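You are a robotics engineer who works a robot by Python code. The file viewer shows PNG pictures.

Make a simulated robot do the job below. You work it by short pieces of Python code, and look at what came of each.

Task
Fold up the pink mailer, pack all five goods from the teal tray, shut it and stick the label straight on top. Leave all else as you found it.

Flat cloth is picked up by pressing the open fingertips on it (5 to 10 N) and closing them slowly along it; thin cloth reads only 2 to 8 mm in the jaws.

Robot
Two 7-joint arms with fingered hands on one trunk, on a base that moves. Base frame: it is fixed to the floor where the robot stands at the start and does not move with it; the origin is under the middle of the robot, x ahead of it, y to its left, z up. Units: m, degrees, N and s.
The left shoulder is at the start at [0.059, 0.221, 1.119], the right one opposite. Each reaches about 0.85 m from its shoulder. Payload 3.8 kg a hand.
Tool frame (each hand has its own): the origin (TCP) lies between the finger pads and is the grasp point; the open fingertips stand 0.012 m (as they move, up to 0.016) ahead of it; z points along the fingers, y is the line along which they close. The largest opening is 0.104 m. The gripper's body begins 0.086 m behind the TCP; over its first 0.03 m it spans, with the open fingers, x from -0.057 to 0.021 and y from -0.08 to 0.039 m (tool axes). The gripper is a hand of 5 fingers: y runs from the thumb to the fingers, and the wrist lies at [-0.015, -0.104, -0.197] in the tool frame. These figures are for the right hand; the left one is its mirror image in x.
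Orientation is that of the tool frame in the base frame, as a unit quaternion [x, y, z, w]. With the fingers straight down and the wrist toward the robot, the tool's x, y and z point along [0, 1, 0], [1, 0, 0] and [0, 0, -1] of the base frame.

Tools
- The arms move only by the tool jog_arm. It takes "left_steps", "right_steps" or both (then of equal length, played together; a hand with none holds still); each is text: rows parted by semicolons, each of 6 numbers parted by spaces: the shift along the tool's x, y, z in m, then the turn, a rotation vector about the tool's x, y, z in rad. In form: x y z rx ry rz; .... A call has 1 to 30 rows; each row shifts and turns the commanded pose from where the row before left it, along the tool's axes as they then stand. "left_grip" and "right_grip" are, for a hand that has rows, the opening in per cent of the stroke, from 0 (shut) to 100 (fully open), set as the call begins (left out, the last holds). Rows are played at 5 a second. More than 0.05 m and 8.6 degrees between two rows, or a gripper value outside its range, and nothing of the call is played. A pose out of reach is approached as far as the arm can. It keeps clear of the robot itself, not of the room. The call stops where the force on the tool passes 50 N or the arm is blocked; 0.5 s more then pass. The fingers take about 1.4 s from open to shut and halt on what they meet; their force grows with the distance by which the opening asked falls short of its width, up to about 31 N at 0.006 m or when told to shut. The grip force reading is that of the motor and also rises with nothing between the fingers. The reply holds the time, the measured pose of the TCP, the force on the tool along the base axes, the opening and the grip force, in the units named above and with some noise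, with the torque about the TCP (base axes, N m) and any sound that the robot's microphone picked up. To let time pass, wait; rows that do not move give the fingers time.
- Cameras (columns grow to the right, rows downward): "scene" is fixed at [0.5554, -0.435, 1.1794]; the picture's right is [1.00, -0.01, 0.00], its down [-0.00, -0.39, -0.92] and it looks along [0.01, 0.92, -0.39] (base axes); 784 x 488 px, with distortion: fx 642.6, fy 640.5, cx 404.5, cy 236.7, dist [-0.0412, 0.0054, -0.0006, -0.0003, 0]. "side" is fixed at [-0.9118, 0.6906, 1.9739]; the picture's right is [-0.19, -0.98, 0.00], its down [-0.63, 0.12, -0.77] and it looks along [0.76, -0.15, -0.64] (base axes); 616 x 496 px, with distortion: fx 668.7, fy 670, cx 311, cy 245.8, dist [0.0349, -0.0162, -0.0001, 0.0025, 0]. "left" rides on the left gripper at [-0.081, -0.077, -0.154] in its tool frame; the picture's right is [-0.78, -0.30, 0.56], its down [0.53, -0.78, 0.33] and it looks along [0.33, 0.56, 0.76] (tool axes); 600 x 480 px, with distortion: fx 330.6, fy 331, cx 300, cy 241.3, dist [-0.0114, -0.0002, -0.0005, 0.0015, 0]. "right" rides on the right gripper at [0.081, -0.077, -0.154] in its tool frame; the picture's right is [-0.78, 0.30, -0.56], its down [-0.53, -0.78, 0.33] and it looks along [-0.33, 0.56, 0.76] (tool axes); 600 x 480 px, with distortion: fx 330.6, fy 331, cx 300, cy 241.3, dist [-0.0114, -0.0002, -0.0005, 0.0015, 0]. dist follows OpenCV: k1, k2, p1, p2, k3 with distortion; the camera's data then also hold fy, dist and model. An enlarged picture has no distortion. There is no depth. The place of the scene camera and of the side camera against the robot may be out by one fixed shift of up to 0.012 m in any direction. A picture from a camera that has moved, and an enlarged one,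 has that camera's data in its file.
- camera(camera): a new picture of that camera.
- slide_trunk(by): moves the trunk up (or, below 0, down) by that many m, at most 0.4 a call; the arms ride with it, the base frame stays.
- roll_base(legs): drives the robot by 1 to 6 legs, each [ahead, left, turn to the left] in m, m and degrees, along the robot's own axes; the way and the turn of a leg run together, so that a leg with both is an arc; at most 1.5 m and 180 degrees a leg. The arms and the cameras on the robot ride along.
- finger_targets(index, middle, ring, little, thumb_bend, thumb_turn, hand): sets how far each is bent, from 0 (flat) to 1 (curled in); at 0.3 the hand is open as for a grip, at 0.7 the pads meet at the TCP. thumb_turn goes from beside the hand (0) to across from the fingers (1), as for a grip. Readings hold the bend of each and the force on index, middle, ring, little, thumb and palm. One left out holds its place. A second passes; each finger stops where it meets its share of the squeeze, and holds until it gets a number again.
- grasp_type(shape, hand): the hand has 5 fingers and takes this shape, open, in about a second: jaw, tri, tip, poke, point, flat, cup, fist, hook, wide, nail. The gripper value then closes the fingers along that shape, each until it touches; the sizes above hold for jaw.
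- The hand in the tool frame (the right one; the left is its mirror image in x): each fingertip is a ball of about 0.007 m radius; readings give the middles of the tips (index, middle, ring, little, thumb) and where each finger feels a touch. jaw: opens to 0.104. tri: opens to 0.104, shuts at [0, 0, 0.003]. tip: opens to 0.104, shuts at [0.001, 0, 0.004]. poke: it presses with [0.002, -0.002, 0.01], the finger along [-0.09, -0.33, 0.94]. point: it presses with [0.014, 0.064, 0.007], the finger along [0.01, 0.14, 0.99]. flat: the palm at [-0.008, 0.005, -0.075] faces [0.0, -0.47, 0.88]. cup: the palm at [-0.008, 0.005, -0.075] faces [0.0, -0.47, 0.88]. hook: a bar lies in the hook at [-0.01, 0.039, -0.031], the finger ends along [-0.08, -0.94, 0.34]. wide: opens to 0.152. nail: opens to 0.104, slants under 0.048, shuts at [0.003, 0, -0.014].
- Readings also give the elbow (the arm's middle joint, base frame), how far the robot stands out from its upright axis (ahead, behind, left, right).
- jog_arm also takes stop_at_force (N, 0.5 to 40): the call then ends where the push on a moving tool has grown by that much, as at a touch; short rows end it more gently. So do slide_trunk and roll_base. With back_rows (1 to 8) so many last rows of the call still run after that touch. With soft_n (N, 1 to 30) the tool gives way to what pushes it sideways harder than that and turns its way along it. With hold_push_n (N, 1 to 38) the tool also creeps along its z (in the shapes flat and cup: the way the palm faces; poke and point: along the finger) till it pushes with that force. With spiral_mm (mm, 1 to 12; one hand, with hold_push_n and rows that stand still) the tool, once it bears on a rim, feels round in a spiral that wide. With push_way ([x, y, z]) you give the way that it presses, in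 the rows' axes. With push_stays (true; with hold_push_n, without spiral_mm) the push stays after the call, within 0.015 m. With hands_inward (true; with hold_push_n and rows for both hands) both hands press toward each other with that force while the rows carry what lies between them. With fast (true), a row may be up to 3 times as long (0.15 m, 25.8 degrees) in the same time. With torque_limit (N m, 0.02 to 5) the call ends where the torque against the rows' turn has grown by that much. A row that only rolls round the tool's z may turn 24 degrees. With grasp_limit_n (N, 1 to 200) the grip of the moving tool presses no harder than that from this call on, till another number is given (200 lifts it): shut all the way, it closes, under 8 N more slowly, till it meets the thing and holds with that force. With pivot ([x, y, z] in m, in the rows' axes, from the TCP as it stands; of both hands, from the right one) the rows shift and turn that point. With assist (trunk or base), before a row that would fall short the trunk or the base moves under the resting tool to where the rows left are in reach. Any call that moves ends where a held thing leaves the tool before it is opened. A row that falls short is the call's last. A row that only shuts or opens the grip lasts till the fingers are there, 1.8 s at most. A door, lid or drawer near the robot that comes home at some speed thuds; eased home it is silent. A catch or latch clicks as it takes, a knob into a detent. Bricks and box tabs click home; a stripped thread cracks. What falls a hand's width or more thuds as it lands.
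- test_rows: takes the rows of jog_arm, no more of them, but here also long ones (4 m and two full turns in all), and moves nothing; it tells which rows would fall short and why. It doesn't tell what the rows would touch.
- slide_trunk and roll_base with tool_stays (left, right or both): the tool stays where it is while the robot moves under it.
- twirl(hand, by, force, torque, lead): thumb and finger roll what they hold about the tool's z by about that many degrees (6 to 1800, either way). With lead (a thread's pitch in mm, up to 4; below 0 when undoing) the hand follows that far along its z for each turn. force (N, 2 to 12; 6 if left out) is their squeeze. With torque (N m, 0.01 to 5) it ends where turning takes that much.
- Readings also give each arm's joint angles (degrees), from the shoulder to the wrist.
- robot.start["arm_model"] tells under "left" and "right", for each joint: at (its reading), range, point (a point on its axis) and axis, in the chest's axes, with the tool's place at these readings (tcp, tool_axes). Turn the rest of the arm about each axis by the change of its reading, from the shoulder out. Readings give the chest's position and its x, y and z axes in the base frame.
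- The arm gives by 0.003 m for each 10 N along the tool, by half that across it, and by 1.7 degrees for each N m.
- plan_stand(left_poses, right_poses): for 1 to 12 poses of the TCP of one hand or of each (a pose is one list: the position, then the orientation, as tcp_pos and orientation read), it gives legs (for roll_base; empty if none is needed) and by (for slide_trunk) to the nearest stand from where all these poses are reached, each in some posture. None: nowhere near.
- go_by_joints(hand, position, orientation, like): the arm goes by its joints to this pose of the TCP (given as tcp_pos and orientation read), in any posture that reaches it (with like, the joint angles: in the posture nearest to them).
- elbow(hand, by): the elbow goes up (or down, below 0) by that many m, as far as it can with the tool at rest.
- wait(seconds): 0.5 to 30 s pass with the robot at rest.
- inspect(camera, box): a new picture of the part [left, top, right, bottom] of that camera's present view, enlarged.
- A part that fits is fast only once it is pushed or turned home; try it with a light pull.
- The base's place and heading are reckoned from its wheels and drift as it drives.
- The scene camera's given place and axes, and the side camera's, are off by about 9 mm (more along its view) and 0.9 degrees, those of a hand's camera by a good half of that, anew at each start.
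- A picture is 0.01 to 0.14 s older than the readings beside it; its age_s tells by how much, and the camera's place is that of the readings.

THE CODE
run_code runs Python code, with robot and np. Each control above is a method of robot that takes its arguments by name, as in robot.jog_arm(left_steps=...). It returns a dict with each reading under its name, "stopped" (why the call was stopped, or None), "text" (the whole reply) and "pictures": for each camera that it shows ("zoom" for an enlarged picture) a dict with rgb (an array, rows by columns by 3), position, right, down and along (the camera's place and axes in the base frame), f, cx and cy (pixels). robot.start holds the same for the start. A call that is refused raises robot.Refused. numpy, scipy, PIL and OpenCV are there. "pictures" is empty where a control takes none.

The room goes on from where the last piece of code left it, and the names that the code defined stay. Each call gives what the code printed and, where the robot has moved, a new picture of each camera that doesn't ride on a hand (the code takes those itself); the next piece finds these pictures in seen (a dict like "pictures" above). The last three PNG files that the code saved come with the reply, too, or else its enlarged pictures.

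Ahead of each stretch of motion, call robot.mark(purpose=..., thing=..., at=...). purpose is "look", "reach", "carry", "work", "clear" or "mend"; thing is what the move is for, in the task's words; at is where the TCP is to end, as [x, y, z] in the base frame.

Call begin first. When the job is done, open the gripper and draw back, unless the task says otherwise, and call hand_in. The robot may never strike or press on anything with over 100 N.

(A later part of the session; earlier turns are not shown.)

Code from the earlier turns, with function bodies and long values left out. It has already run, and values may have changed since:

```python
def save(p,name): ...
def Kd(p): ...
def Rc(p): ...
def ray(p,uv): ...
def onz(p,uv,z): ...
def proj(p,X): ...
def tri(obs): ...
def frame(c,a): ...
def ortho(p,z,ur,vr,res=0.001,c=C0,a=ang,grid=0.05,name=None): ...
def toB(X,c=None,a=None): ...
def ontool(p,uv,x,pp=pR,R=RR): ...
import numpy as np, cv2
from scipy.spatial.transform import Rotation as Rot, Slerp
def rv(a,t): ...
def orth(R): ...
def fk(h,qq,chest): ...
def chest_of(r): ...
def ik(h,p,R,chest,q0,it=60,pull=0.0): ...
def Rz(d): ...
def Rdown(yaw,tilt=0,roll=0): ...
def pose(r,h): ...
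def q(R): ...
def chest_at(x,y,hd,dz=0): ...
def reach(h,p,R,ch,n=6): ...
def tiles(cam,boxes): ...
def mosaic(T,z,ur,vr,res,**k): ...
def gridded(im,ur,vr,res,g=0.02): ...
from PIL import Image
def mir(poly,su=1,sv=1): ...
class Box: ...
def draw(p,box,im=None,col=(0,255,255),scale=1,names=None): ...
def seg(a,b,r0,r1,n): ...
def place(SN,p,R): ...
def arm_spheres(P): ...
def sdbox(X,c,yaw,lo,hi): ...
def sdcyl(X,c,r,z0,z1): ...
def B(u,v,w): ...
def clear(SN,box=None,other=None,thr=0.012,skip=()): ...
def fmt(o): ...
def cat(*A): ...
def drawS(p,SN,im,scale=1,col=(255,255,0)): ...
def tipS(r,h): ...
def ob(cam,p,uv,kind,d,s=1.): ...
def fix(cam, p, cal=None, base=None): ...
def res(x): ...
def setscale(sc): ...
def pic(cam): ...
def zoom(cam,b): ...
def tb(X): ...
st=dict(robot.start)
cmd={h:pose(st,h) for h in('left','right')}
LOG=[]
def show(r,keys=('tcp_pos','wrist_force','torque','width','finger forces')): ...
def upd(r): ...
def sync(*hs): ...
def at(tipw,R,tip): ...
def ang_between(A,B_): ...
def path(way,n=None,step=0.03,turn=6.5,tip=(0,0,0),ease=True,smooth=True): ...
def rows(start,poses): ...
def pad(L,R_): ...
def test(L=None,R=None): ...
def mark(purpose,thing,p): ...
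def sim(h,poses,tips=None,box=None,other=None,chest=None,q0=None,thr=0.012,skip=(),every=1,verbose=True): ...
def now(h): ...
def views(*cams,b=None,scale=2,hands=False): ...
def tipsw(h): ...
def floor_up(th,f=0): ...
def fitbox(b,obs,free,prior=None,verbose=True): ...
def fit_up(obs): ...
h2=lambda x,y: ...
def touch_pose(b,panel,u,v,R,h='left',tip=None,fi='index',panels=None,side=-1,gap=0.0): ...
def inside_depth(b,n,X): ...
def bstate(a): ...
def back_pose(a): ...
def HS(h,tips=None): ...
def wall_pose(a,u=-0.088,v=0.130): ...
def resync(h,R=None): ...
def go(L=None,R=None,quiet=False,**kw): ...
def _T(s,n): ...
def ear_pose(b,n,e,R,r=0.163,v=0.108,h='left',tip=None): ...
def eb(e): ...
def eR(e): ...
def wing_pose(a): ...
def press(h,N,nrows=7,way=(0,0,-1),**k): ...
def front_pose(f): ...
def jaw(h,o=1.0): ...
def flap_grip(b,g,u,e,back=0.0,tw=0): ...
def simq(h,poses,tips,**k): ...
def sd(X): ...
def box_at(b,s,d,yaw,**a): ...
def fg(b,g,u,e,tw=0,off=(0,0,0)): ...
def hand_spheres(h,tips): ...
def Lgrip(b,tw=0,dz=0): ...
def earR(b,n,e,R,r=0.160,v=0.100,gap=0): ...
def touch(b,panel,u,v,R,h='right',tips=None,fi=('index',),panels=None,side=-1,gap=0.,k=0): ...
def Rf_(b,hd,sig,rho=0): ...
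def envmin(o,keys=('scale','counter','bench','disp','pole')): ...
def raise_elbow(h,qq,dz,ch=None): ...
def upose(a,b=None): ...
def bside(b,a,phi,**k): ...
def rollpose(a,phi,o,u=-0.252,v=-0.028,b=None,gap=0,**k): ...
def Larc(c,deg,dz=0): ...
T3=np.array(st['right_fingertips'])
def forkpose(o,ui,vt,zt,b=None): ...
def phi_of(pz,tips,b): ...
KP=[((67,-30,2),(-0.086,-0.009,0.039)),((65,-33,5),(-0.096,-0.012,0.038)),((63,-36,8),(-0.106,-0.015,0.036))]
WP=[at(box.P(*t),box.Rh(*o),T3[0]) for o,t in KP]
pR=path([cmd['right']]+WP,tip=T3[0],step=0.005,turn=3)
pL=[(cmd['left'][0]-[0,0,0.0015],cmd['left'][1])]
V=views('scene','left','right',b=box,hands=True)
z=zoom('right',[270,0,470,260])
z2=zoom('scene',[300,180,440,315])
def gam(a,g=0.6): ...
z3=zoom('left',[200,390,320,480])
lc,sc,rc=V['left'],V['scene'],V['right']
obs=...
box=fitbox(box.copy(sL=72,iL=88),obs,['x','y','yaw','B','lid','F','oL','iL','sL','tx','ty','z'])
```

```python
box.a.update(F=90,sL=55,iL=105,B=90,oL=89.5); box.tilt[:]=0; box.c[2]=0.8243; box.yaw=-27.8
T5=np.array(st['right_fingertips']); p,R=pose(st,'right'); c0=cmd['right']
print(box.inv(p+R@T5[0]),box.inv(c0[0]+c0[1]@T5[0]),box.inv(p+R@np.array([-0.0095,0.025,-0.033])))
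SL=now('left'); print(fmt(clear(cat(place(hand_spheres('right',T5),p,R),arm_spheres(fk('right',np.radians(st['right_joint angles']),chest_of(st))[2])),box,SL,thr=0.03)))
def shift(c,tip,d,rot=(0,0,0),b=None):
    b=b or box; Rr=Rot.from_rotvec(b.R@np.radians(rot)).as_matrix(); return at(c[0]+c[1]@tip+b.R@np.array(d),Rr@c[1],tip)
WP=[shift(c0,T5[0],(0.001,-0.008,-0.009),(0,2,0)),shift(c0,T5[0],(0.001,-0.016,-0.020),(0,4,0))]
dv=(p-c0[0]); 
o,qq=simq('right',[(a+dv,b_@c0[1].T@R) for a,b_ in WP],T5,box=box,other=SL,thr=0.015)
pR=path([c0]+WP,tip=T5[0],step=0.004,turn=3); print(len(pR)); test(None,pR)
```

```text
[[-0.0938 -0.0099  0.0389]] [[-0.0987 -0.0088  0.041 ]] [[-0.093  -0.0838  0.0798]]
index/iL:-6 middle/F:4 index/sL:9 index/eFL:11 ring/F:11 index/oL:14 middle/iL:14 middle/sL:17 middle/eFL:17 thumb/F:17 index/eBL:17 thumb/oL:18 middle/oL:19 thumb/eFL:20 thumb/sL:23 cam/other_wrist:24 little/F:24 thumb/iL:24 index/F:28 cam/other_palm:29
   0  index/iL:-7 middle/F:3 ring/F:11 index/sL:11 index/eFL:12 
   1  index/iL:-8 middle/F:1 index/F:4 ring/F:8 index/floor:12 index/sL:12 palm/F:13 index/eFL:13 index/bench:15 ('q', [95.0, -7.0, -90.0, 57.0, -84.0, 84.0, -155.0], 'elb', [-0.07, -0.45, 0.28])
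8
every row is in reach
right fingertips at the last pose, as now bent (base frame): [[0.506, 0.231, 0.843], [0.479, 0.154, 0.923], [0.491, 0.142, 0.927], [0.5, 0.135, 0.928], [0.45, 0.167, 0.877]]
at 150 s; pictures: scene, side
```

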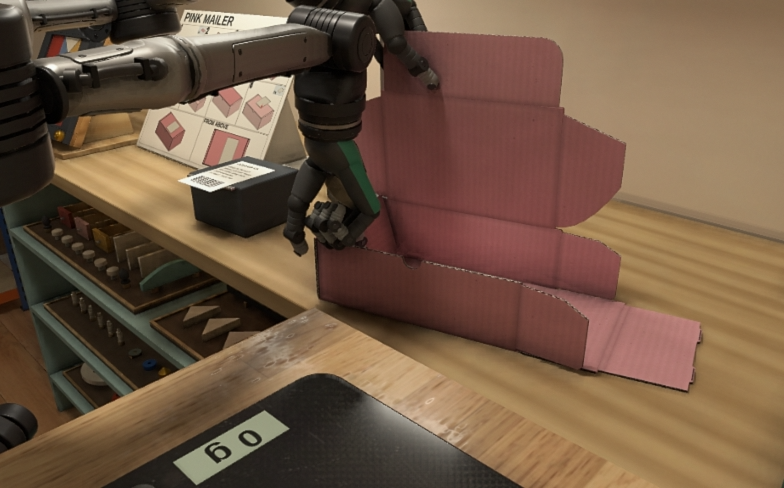

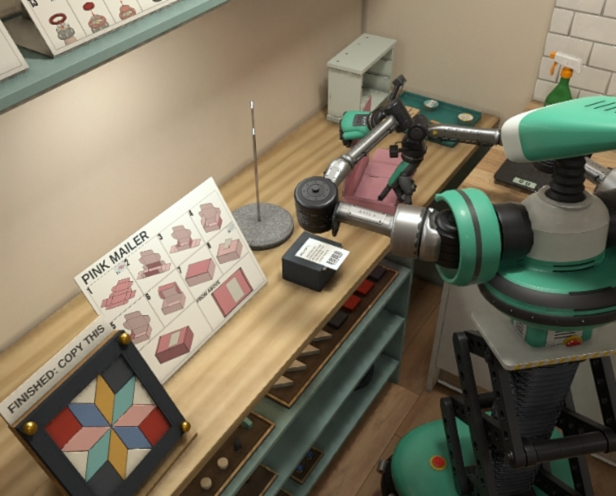

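```python
go([(cmd['left'][0]-[0,0,0.0012],cmd['left'][1])],None,quiet=True,left_grip=0,grasp_limit_n=30)
print(st['left_wrist_force'],st['left_finger forces'],st['right_finger forces'])
WP=[shift(c0,T5[0],(0.000,-0.007,-0.009),(0,2,0)),shift(c0,T5[0],(-0.001,-0.014,-0.018),(0,4,0))]
pR=path([c0]+WP,tip=T5[0],step=0.004,turn=3)
mark('work','pink mailer left inner wall',pR[-1][0])
r=go(None,pR)
print(st['right_fingertips'],box.inv(tipsw('right')[[0,4]]))
V=views('scene','left','right',b=box,hands=True)
```

```text
[-3.8, 3.1, 11.6] [14.2, 8.4, 6.3, 3.7, 32.0, 0.0] [5.7, 0.0, 0.0, 0.0, 0.0, 0.1]
t 152.9 stopped: None
  left {'tcp_pos': [0.601, 0.2844, 1.056], 'wrist_force': [-3.4, 2.4, 10.8], 'torque': [0.07, -0.11, -0.45], 'width': 0.0, 'finger forces': [12.9, 10.7, 6.6, 4.3, 33.8, 0.0]}
  right {'tcp_pos': [0.4466, 0.1542, 0.8789], 'wrist_force': [8.1, -1.8, 2.0], 'torque': [0.15, -0.35, -0.65], 'width': 0.0767, 'finger forces': [7.3, 0.0, 0.0, 0.1, 0.1, 0.0]}
  + left_touch [[-0.005, -0.0025, 0.0029], [0.0126, -0.0014, 0.0012], [0.0278, -0.0003, -0.0003], [0.0422, 0.0004, -0.0136], [-0.0005, -0.005, 0.0025]]
  + right_touch [[0.0217, 0.1014, -0.029], None, None, None, None]
  + right joints allow a turn about the tool's z of [50.0, -10.0]
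  err right [2.2 1.8 0.3] 1.5 elbow [0.3402, -0.1516, 1.1039] [95.8, -7.8, -89.5, 56.4, -83.6, 84.1, -154.5]
[[0.0168, 0.1012, -0.0313], [-0.0091, -0.007, -0.0574], [-0.0252, -0.0109, -0.0631], [-0.0357, -0.0098, -0.0673], [0.0081, 0.0136, -0.008]] [[-0.1001 -0.0263  0.0221]
 [-0.1203 -0.1091  0.0543]]
at 153 s; pictures: scene, side, v_scene.png, v_left.png, v_right.png
```

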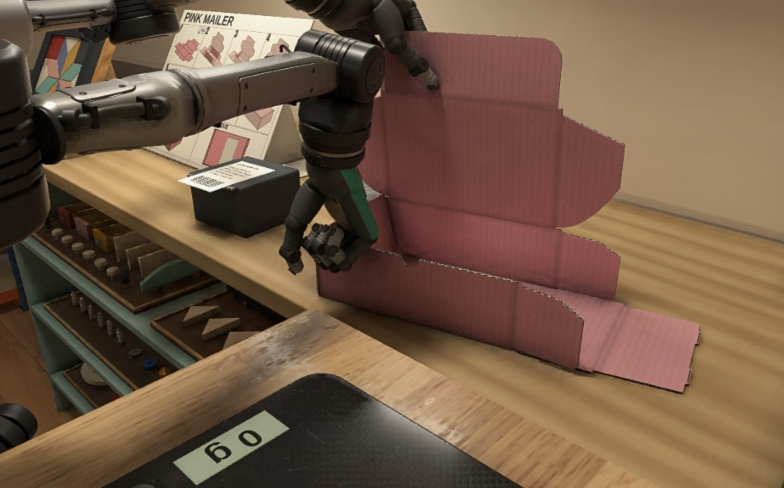

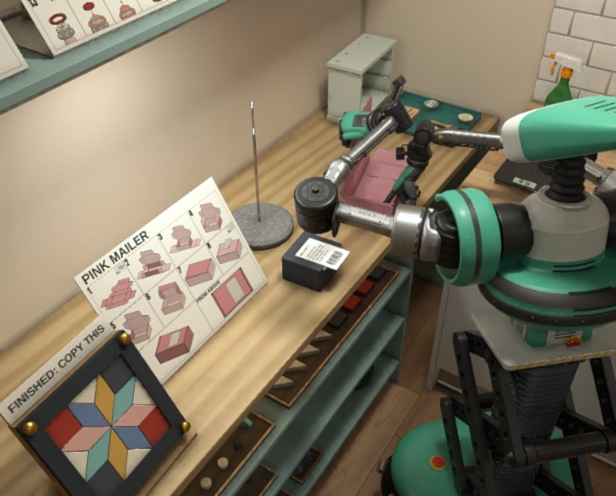

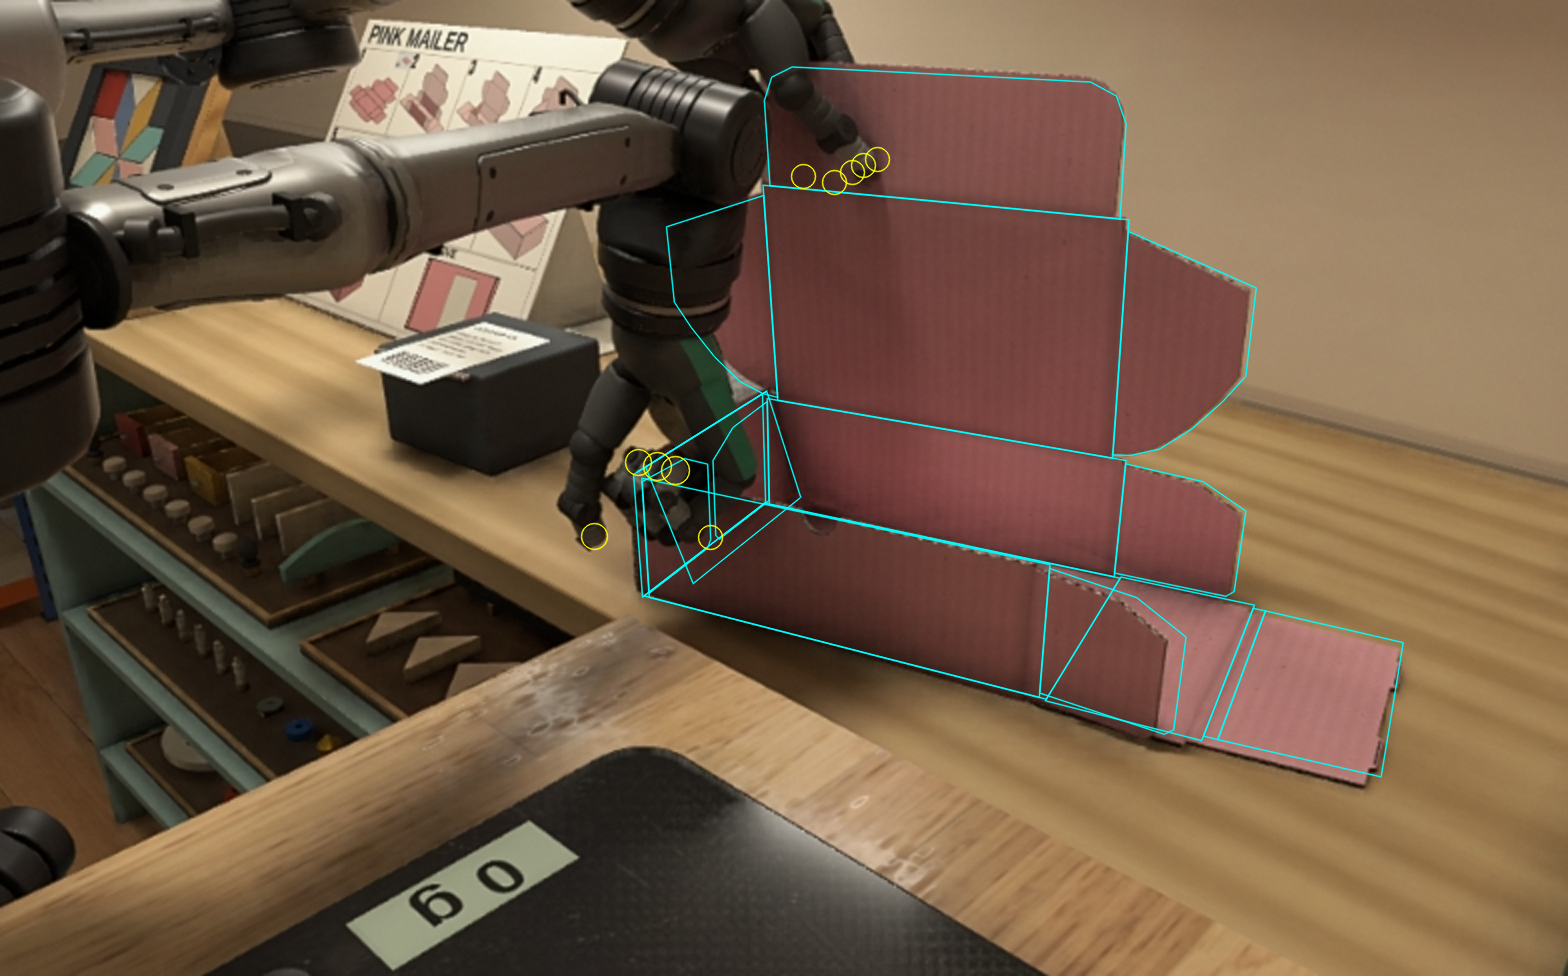

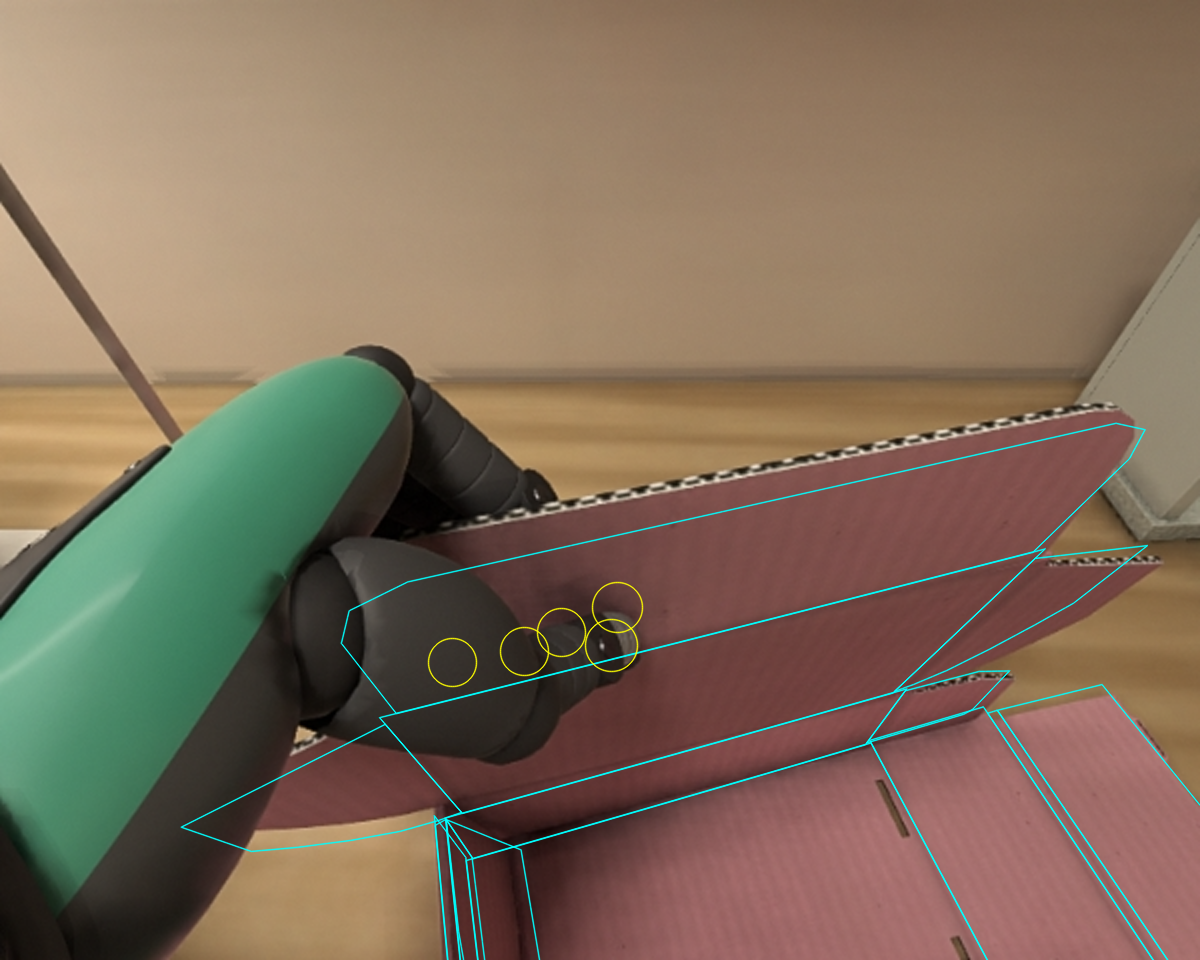

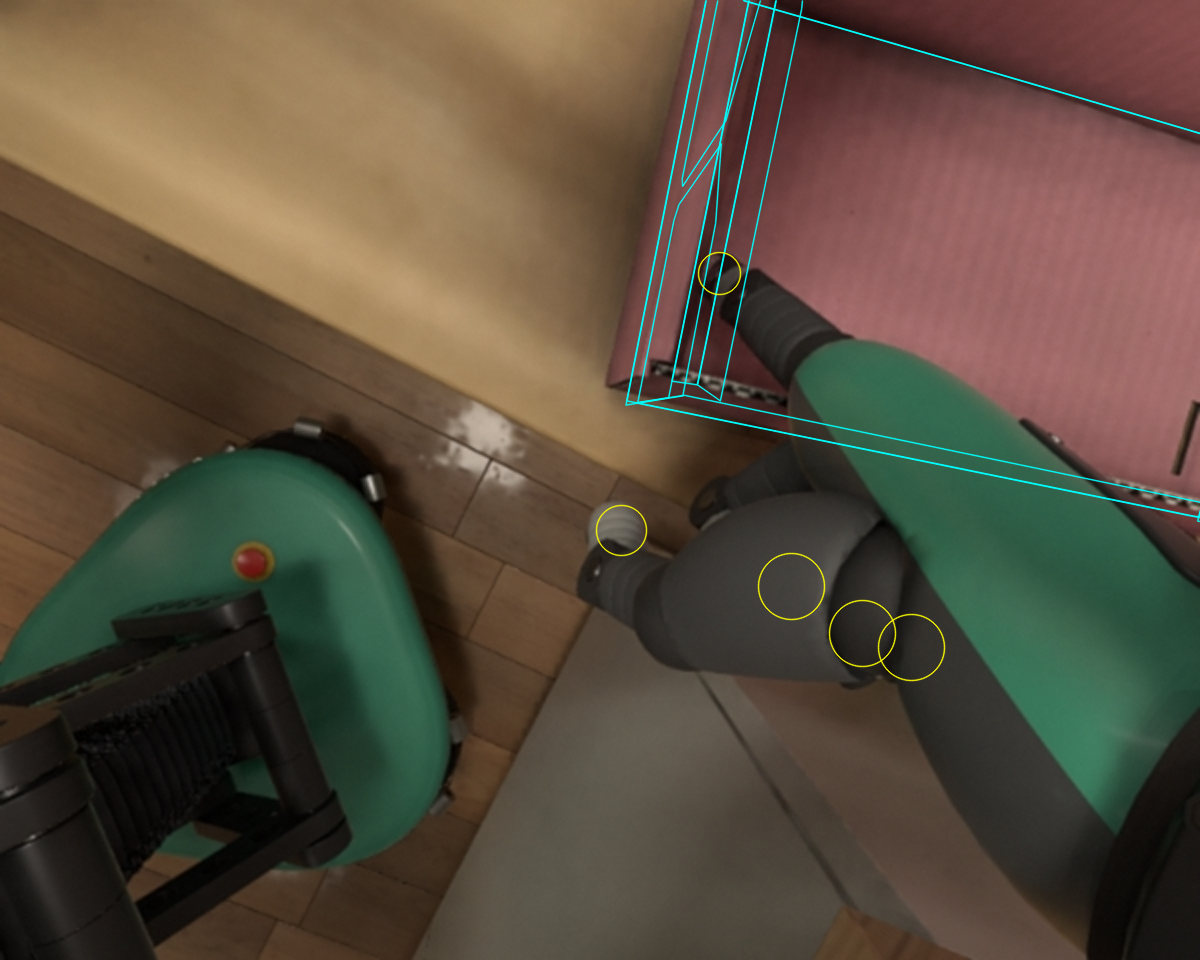

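```python
z=zoom('right',[270,0,470,220]); Image.fromarray(gam(cv2.resize(z['rgb'],None,fx=2,fy=2,interpolation=cv2.INTER_CUBIC))).save('z.png')
z2=zoom('scene',[340,180,440,280]); Image.fromarray(gam(cv2.resize(z2['rgb'],None,fx=2,fy=2,interpolation=cv2.INTER_CUBIC))).save('z2.png')
z3=zoom('left',[200,390,320,480]); Image.fromarray(gam(cv2.resize(z3['rgb'],None,fx=2,fy=2,interpolation=cv2.INTER_CUBIC))).save('z3.png')
```

```text
at 153 s; pictures: z.png, z2.png, z3.png
```

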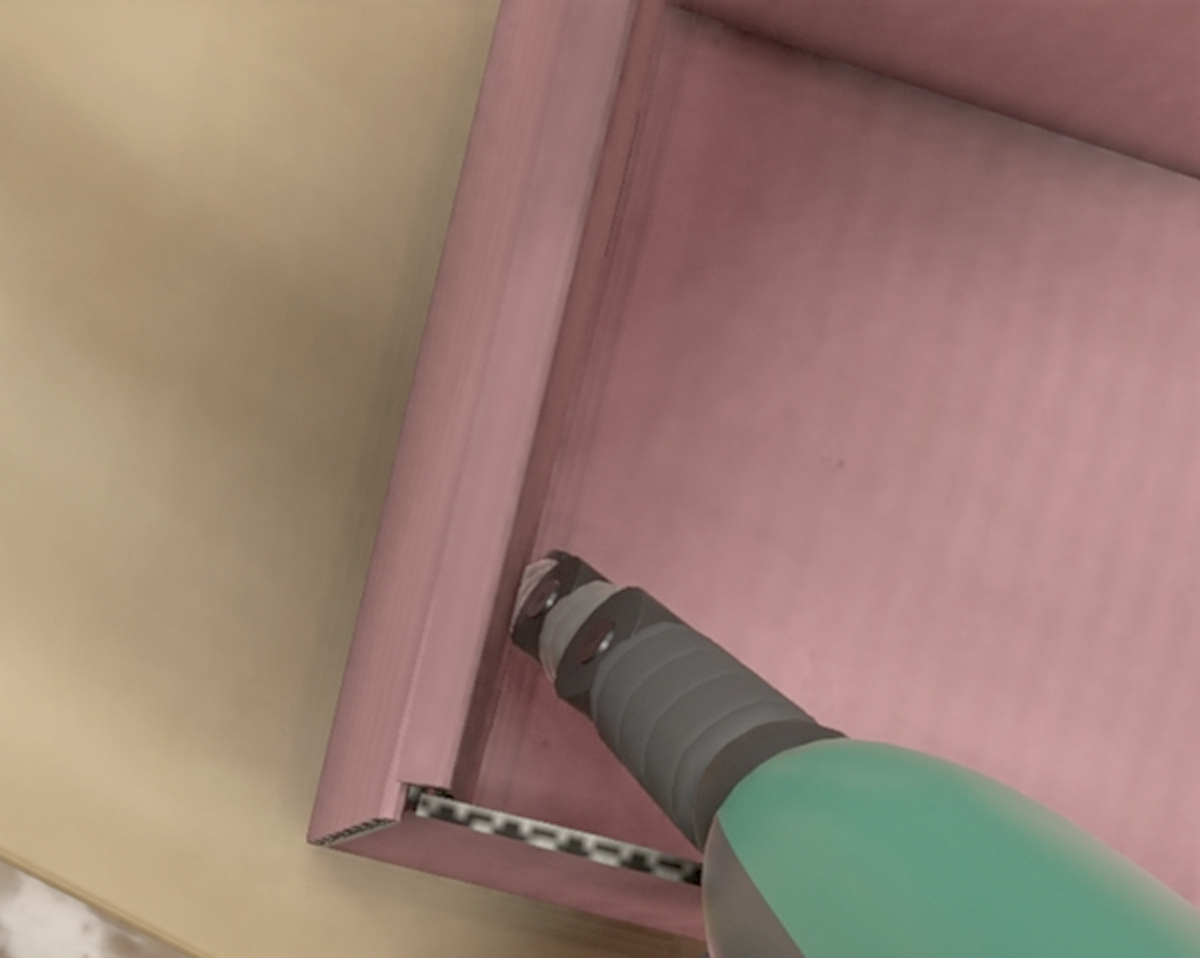

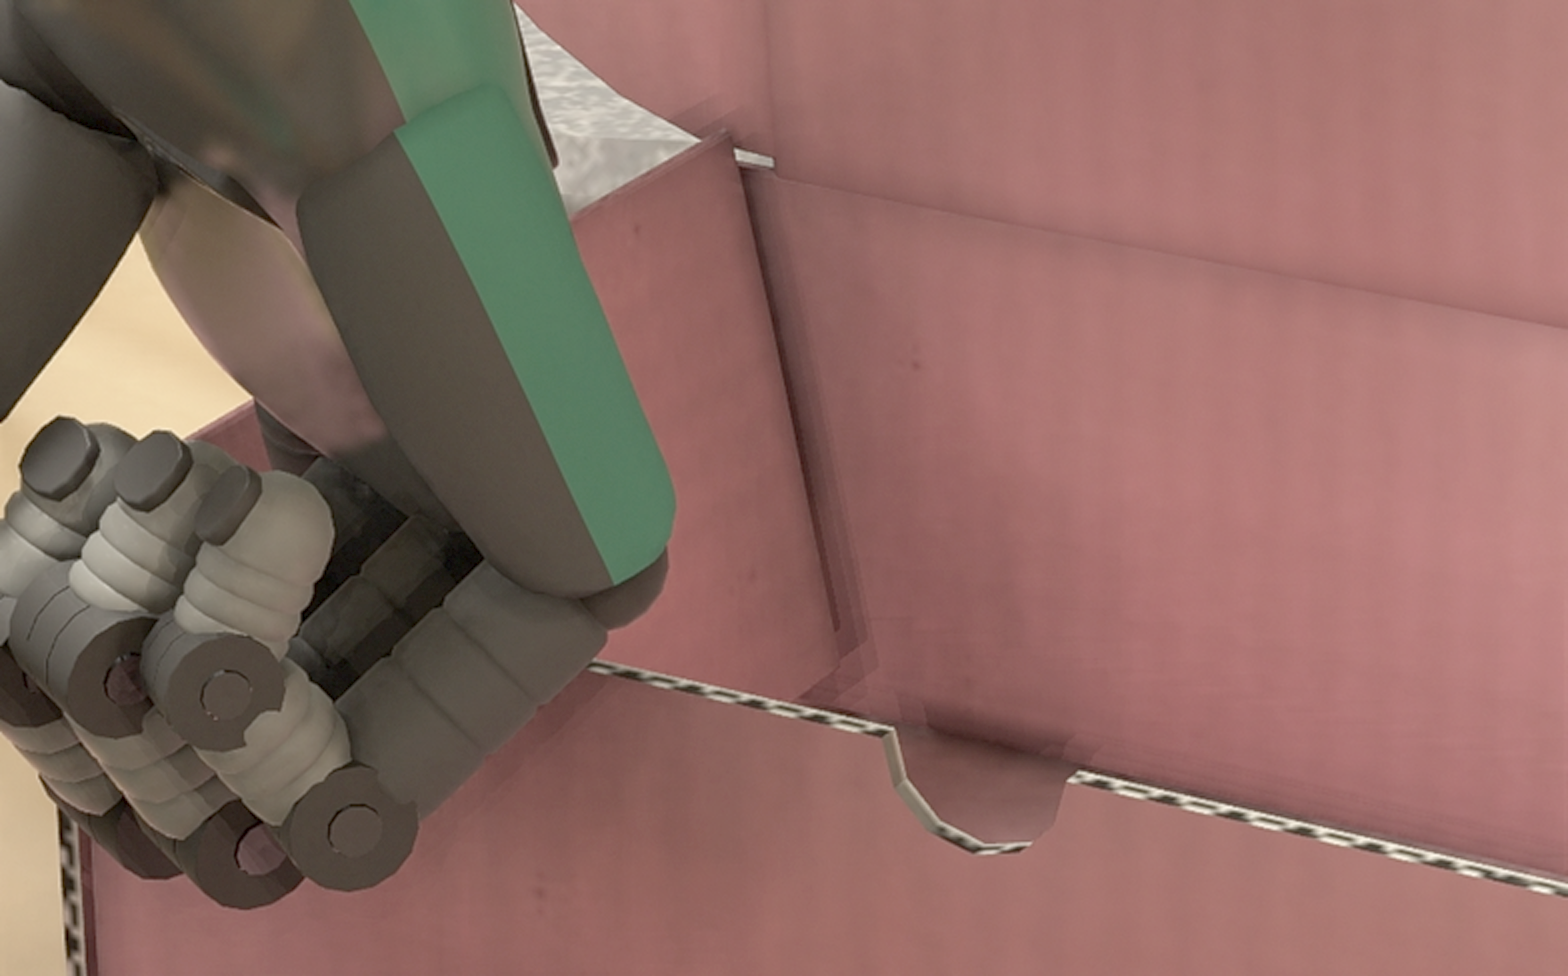

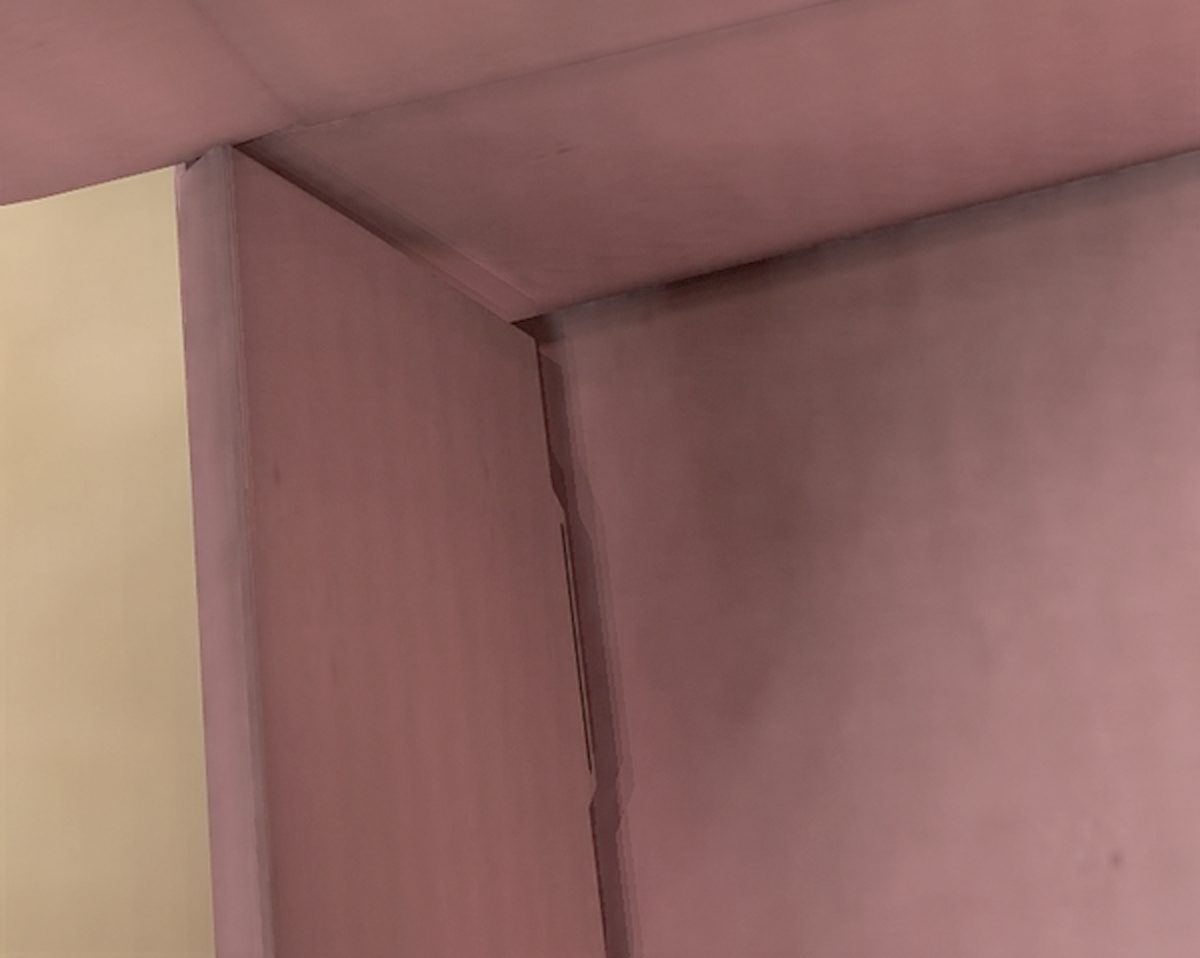

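```python
for k in range(2):
    r=upd(robot.wait(seconds=2)); print(r['t'],st['right_mean force'],st['right_finger forces'],st['left_mean force'],st['left_torque'],box.inv(tipsw('right')[0]),[k for k in r if 'sound' in k or 'hear' in k])
z3=zoom('left',[200,390,320,480]); Image.fromarray(gam(cv2.resize(z3['rgb'],None,fx=2,fy=2,interpolation=cv2.INTER_CUBIC))).save('z3.png')
```

```text
155.0 [3.0, -1.97, 1.14] [3.4, 0.1, 0.0, 0.0, 0.0, 0.0] [-3.46, 2.55, 10.0] [0.05, -0.04, -0.5] [[-0.0979 -0.0359  0.0179]] []
157.0 [4.31, -2.12, -0.25] [4.9, 0.0, 0.0, 0.0, 0.0, 0.1] [-3.44, 2.22, 10.69] [-0.01, -0.12, -0.44] [[-0.0987 -0.0311  0.019 ]] []
at 157 s; pictures: scene, side, z3.png
```

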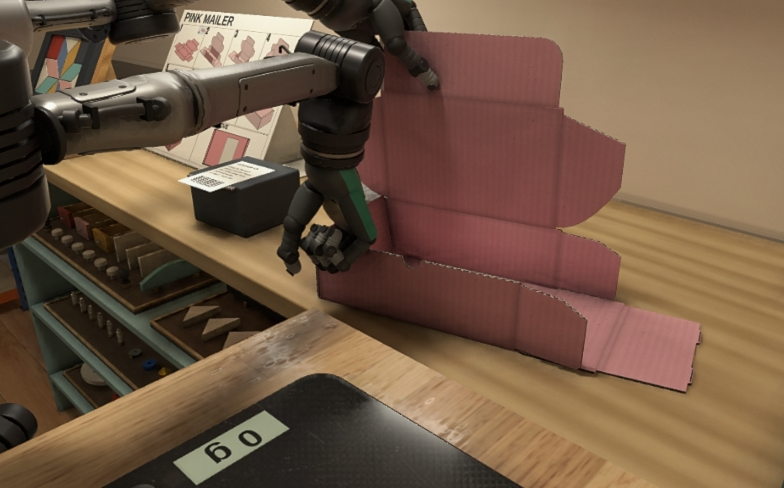

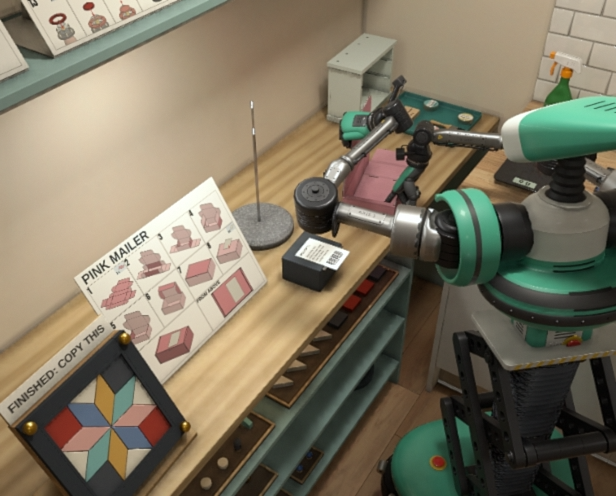

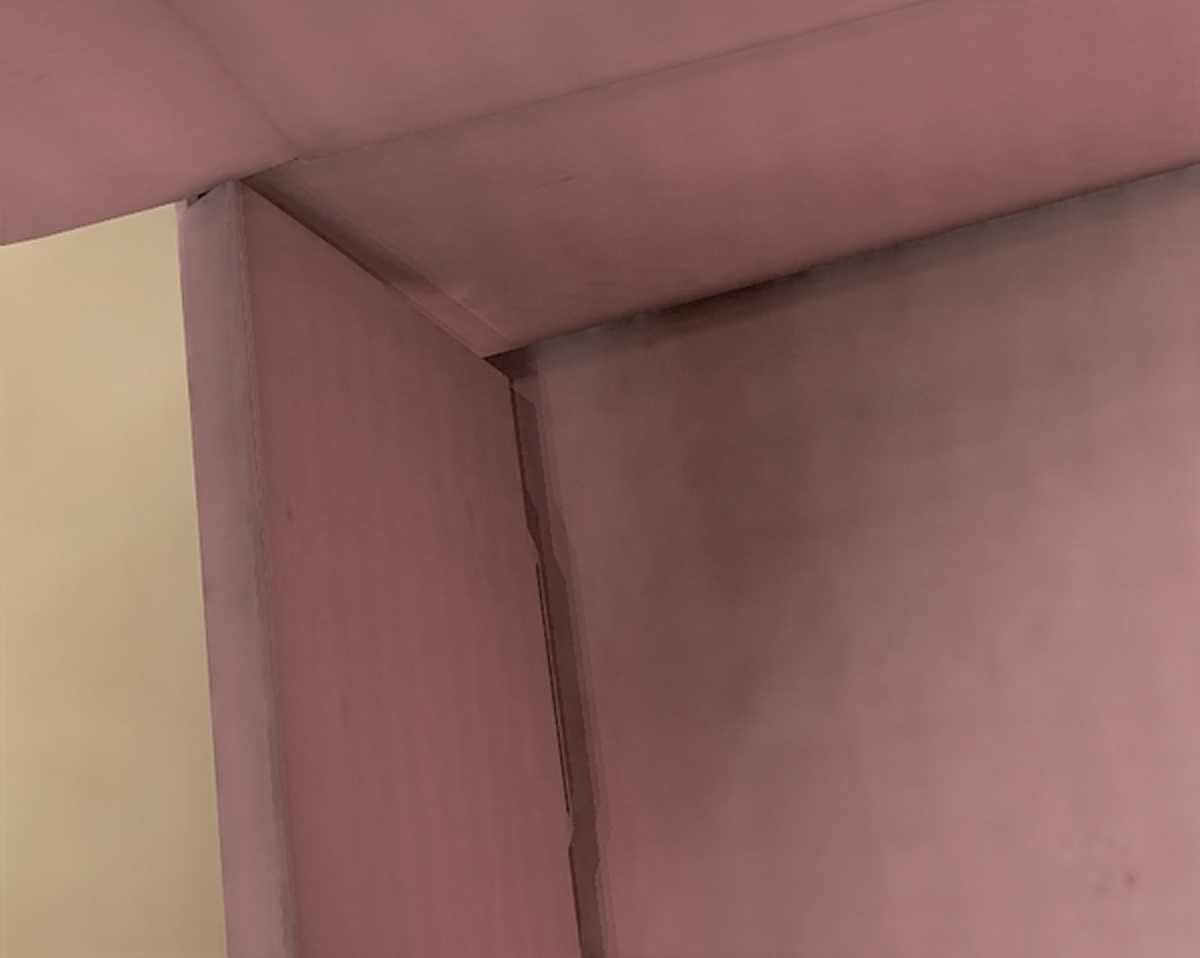

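```python
import inspect as _i, glob, os
import types
names=[k for k,v in globals().items() if isinstance(v,types.FunctionType)]
V=views('scene','left','right')
```

```text
at 157 s; pictures: v_scene.png, v_left.png, v_right.png
```

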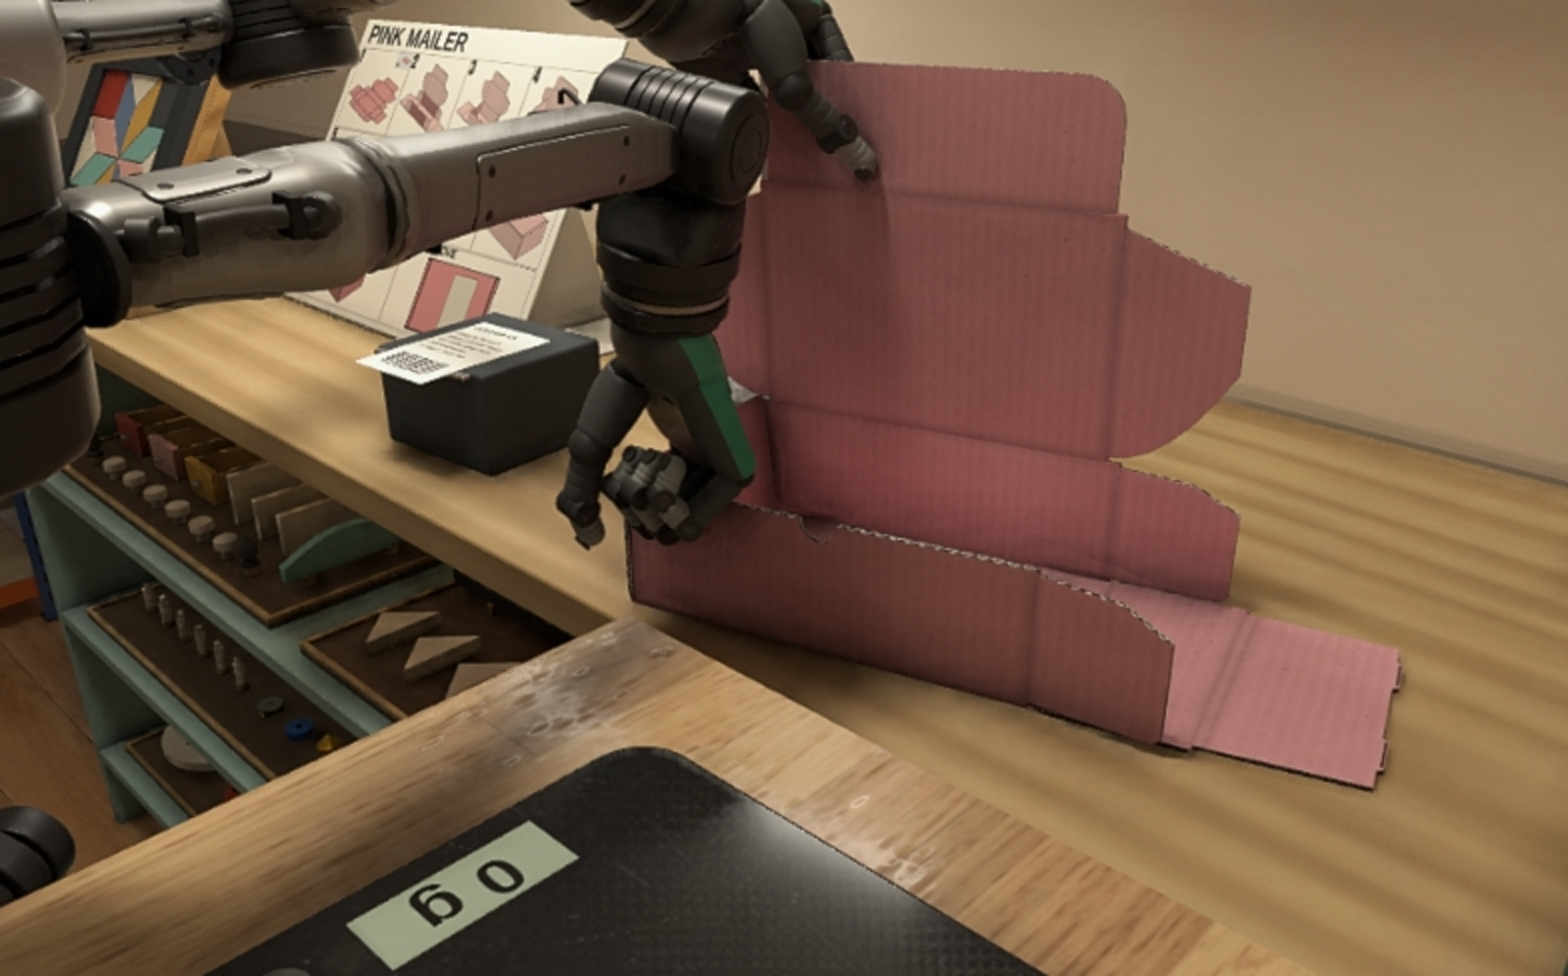

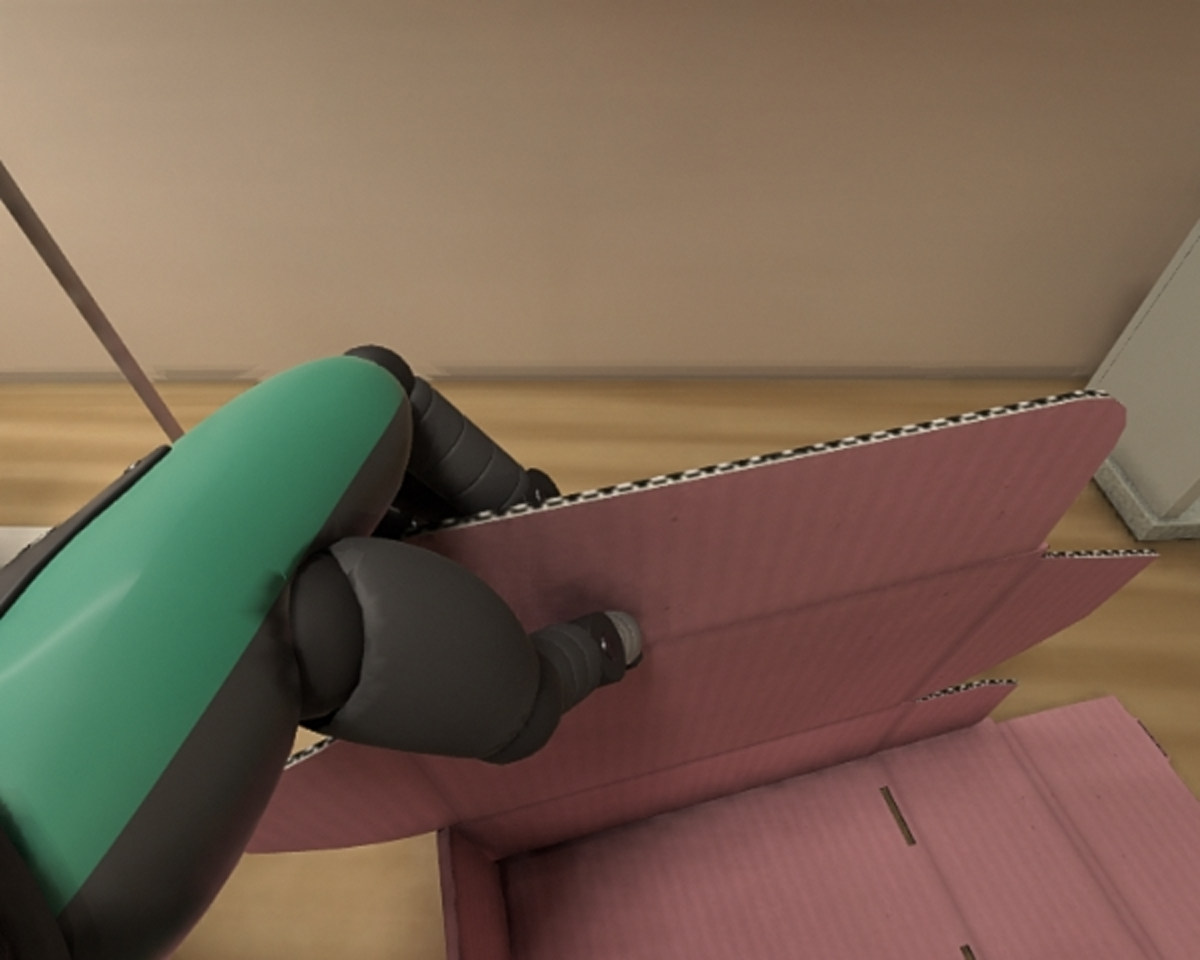

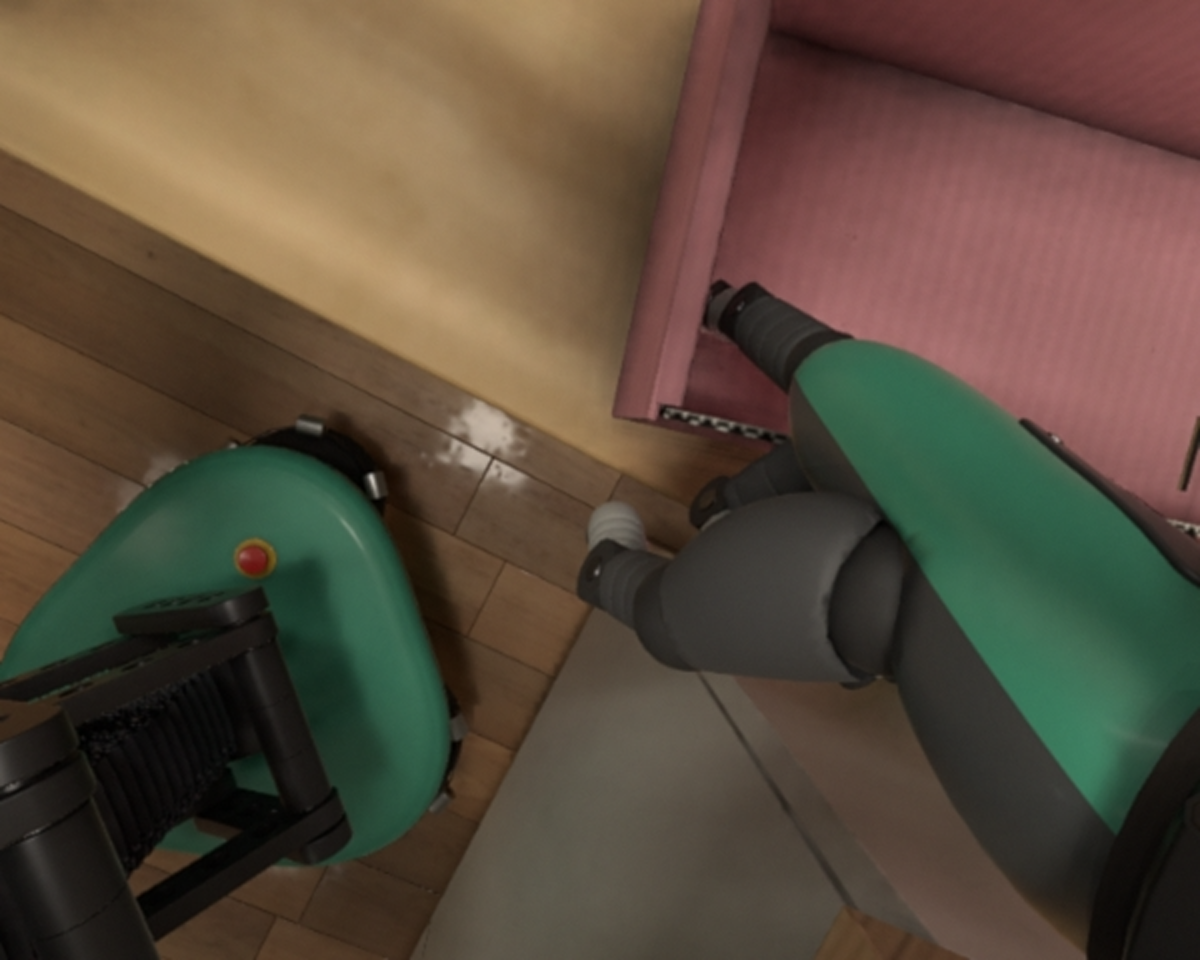

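```python
zl=zoom('left',(200,395,306,480)); Image.fromarray(gam(zl['rgb']) if 'gam' in globals() else zl['rgb']).save('zl.png')
zr=zoom('right',(270,0,470,230)); Image.fromarray(gam(zr['rgb'])).save('zr.png')
zs=zoom('scene',(340,170,420,270)); Image.fromarray(gam(zs['rgb'])).save('zs.png')
print(box.inv(tipsw('right')))
```

```text
[[-0.0987 -0.0311  0.019 ]
 [-0.091  -0.1083  0.1003]
 [-0.0751 -0.1148  0.1039]
 [-0.0638 -0.116   0.1044]
 [-0.1214 -0.1104  0.053 ]]
at 157 s; pictures: zl.png, zr.png, zs.png
```

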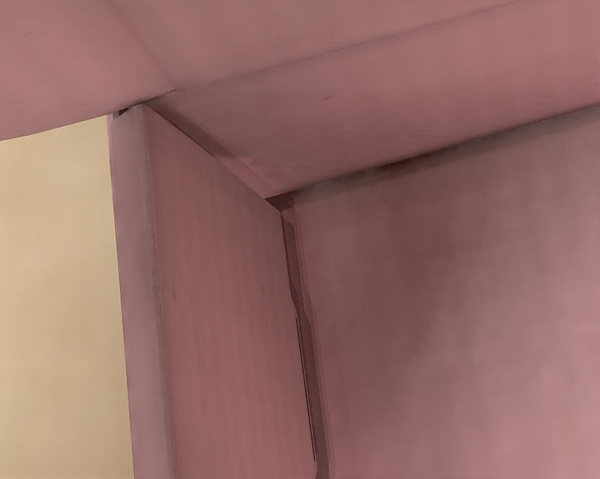

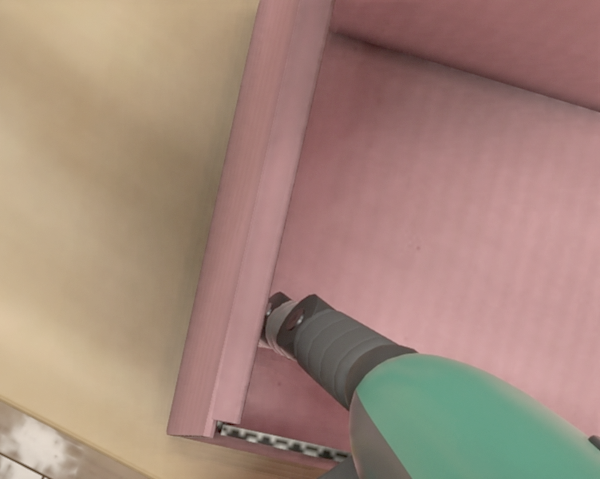

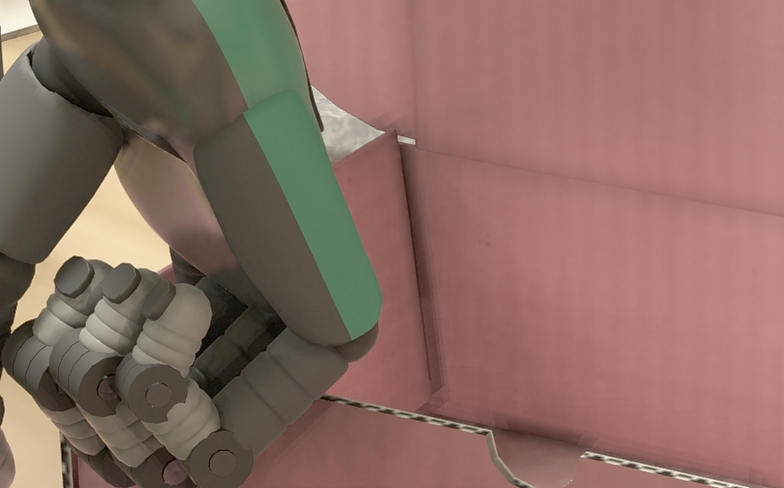

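```python
def rep(h='right'):
    F=np.array(st.get(h+'_mean force',st[h+'_wrist_force'])); print(h,'tip',box.inv(tipsw(h))[0].round(4),'F box',(F@Rz(box.yaw)).round(1),'ff',st[h+'_finger forces'],'touch',st[h+'_touch'][0],'Ltq',st['left_torque'],'LF',(np.array(st['left_wrist_force'])@Rz(box.yaw)).round(1),'snd',[ (k,v) for k,v in LOG[-1].items() if 'sound' in k or 'heard' in k])
TI_=np.array(st['right_fingertips'][0])
c=shift(cmd['right'],TI_,(-0.004,0,-0.001),(0,1.0,0))
mark('work','pink mailer: press left inner wall out until its tabs lock',c[0])
r=go(R=path([cmd['right'],c],n=3,tip=TI_)+[c]*8,quiet=True); show(r); rep()
zl=zoom('left',(200,395,306,480)); Image.fromarray(gam(zl['rgb'])).save('zl.png')
zr=zoom('right',(270,0,470,230)); Image.fromarray(gam(zr['rgb'])).save('zr.png')
```

```text
t 160.1 stopped: None
  left {'tcp_pos': [0.6007, 0.2844, 1.056], 'wrist_force': [-4.4, 1.7, 11.7], 'torque': [0.05, -0.04, -0.45], 'width': 0.0, 'finger forces': [14.3, 8.1, 3.5, 6.6, 32.6, 0.0]}
  right {'tcp_pos': [0.4439, 0.1539, 0.8782], 'wrist_force': [6.5, 0.0, 3.1], 'torque': [0.08, -0.42, -0.59], 'width': 0.0666, 'finger forces': [7.1, 2.1, 0.0, 0.0, 0.0, 0.1]}
  + left_mean force [-3.39, 1.88, 11.02]
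  + left_touch [[-0.0052, -0.0016, 0.0028], [0.0108, -0.0019, 0.0013], [0.0265, -0.0026, -0.0014], [0.0416, -0.0012, -0.0129], [-0.0002, -0.0047, 0.0025]]
  + right_mean force [3.93, -1.33, 0.97]
  + right_touch [[0.0159, 0.0928, -0.0189], [-0.0095, 0.035, -0.0523], None, None, None]
  + right joints allow a turn about the tool's z of [50.0, -10.0]
right tip [-0.1045 -0.041   0.0185] F box [4.1 0.7 1. ] ff [7.1, 2.1, 0.0, 0.0, 0.0, 0.1] touch [0.0159, 0.0928, -0.0189] Ltq [0.05, -0.04, -0.45] LF [-4.7 -0.5 11.7] snd []
at 160 s; pictures: scene, side, zl.png, zr.png
```

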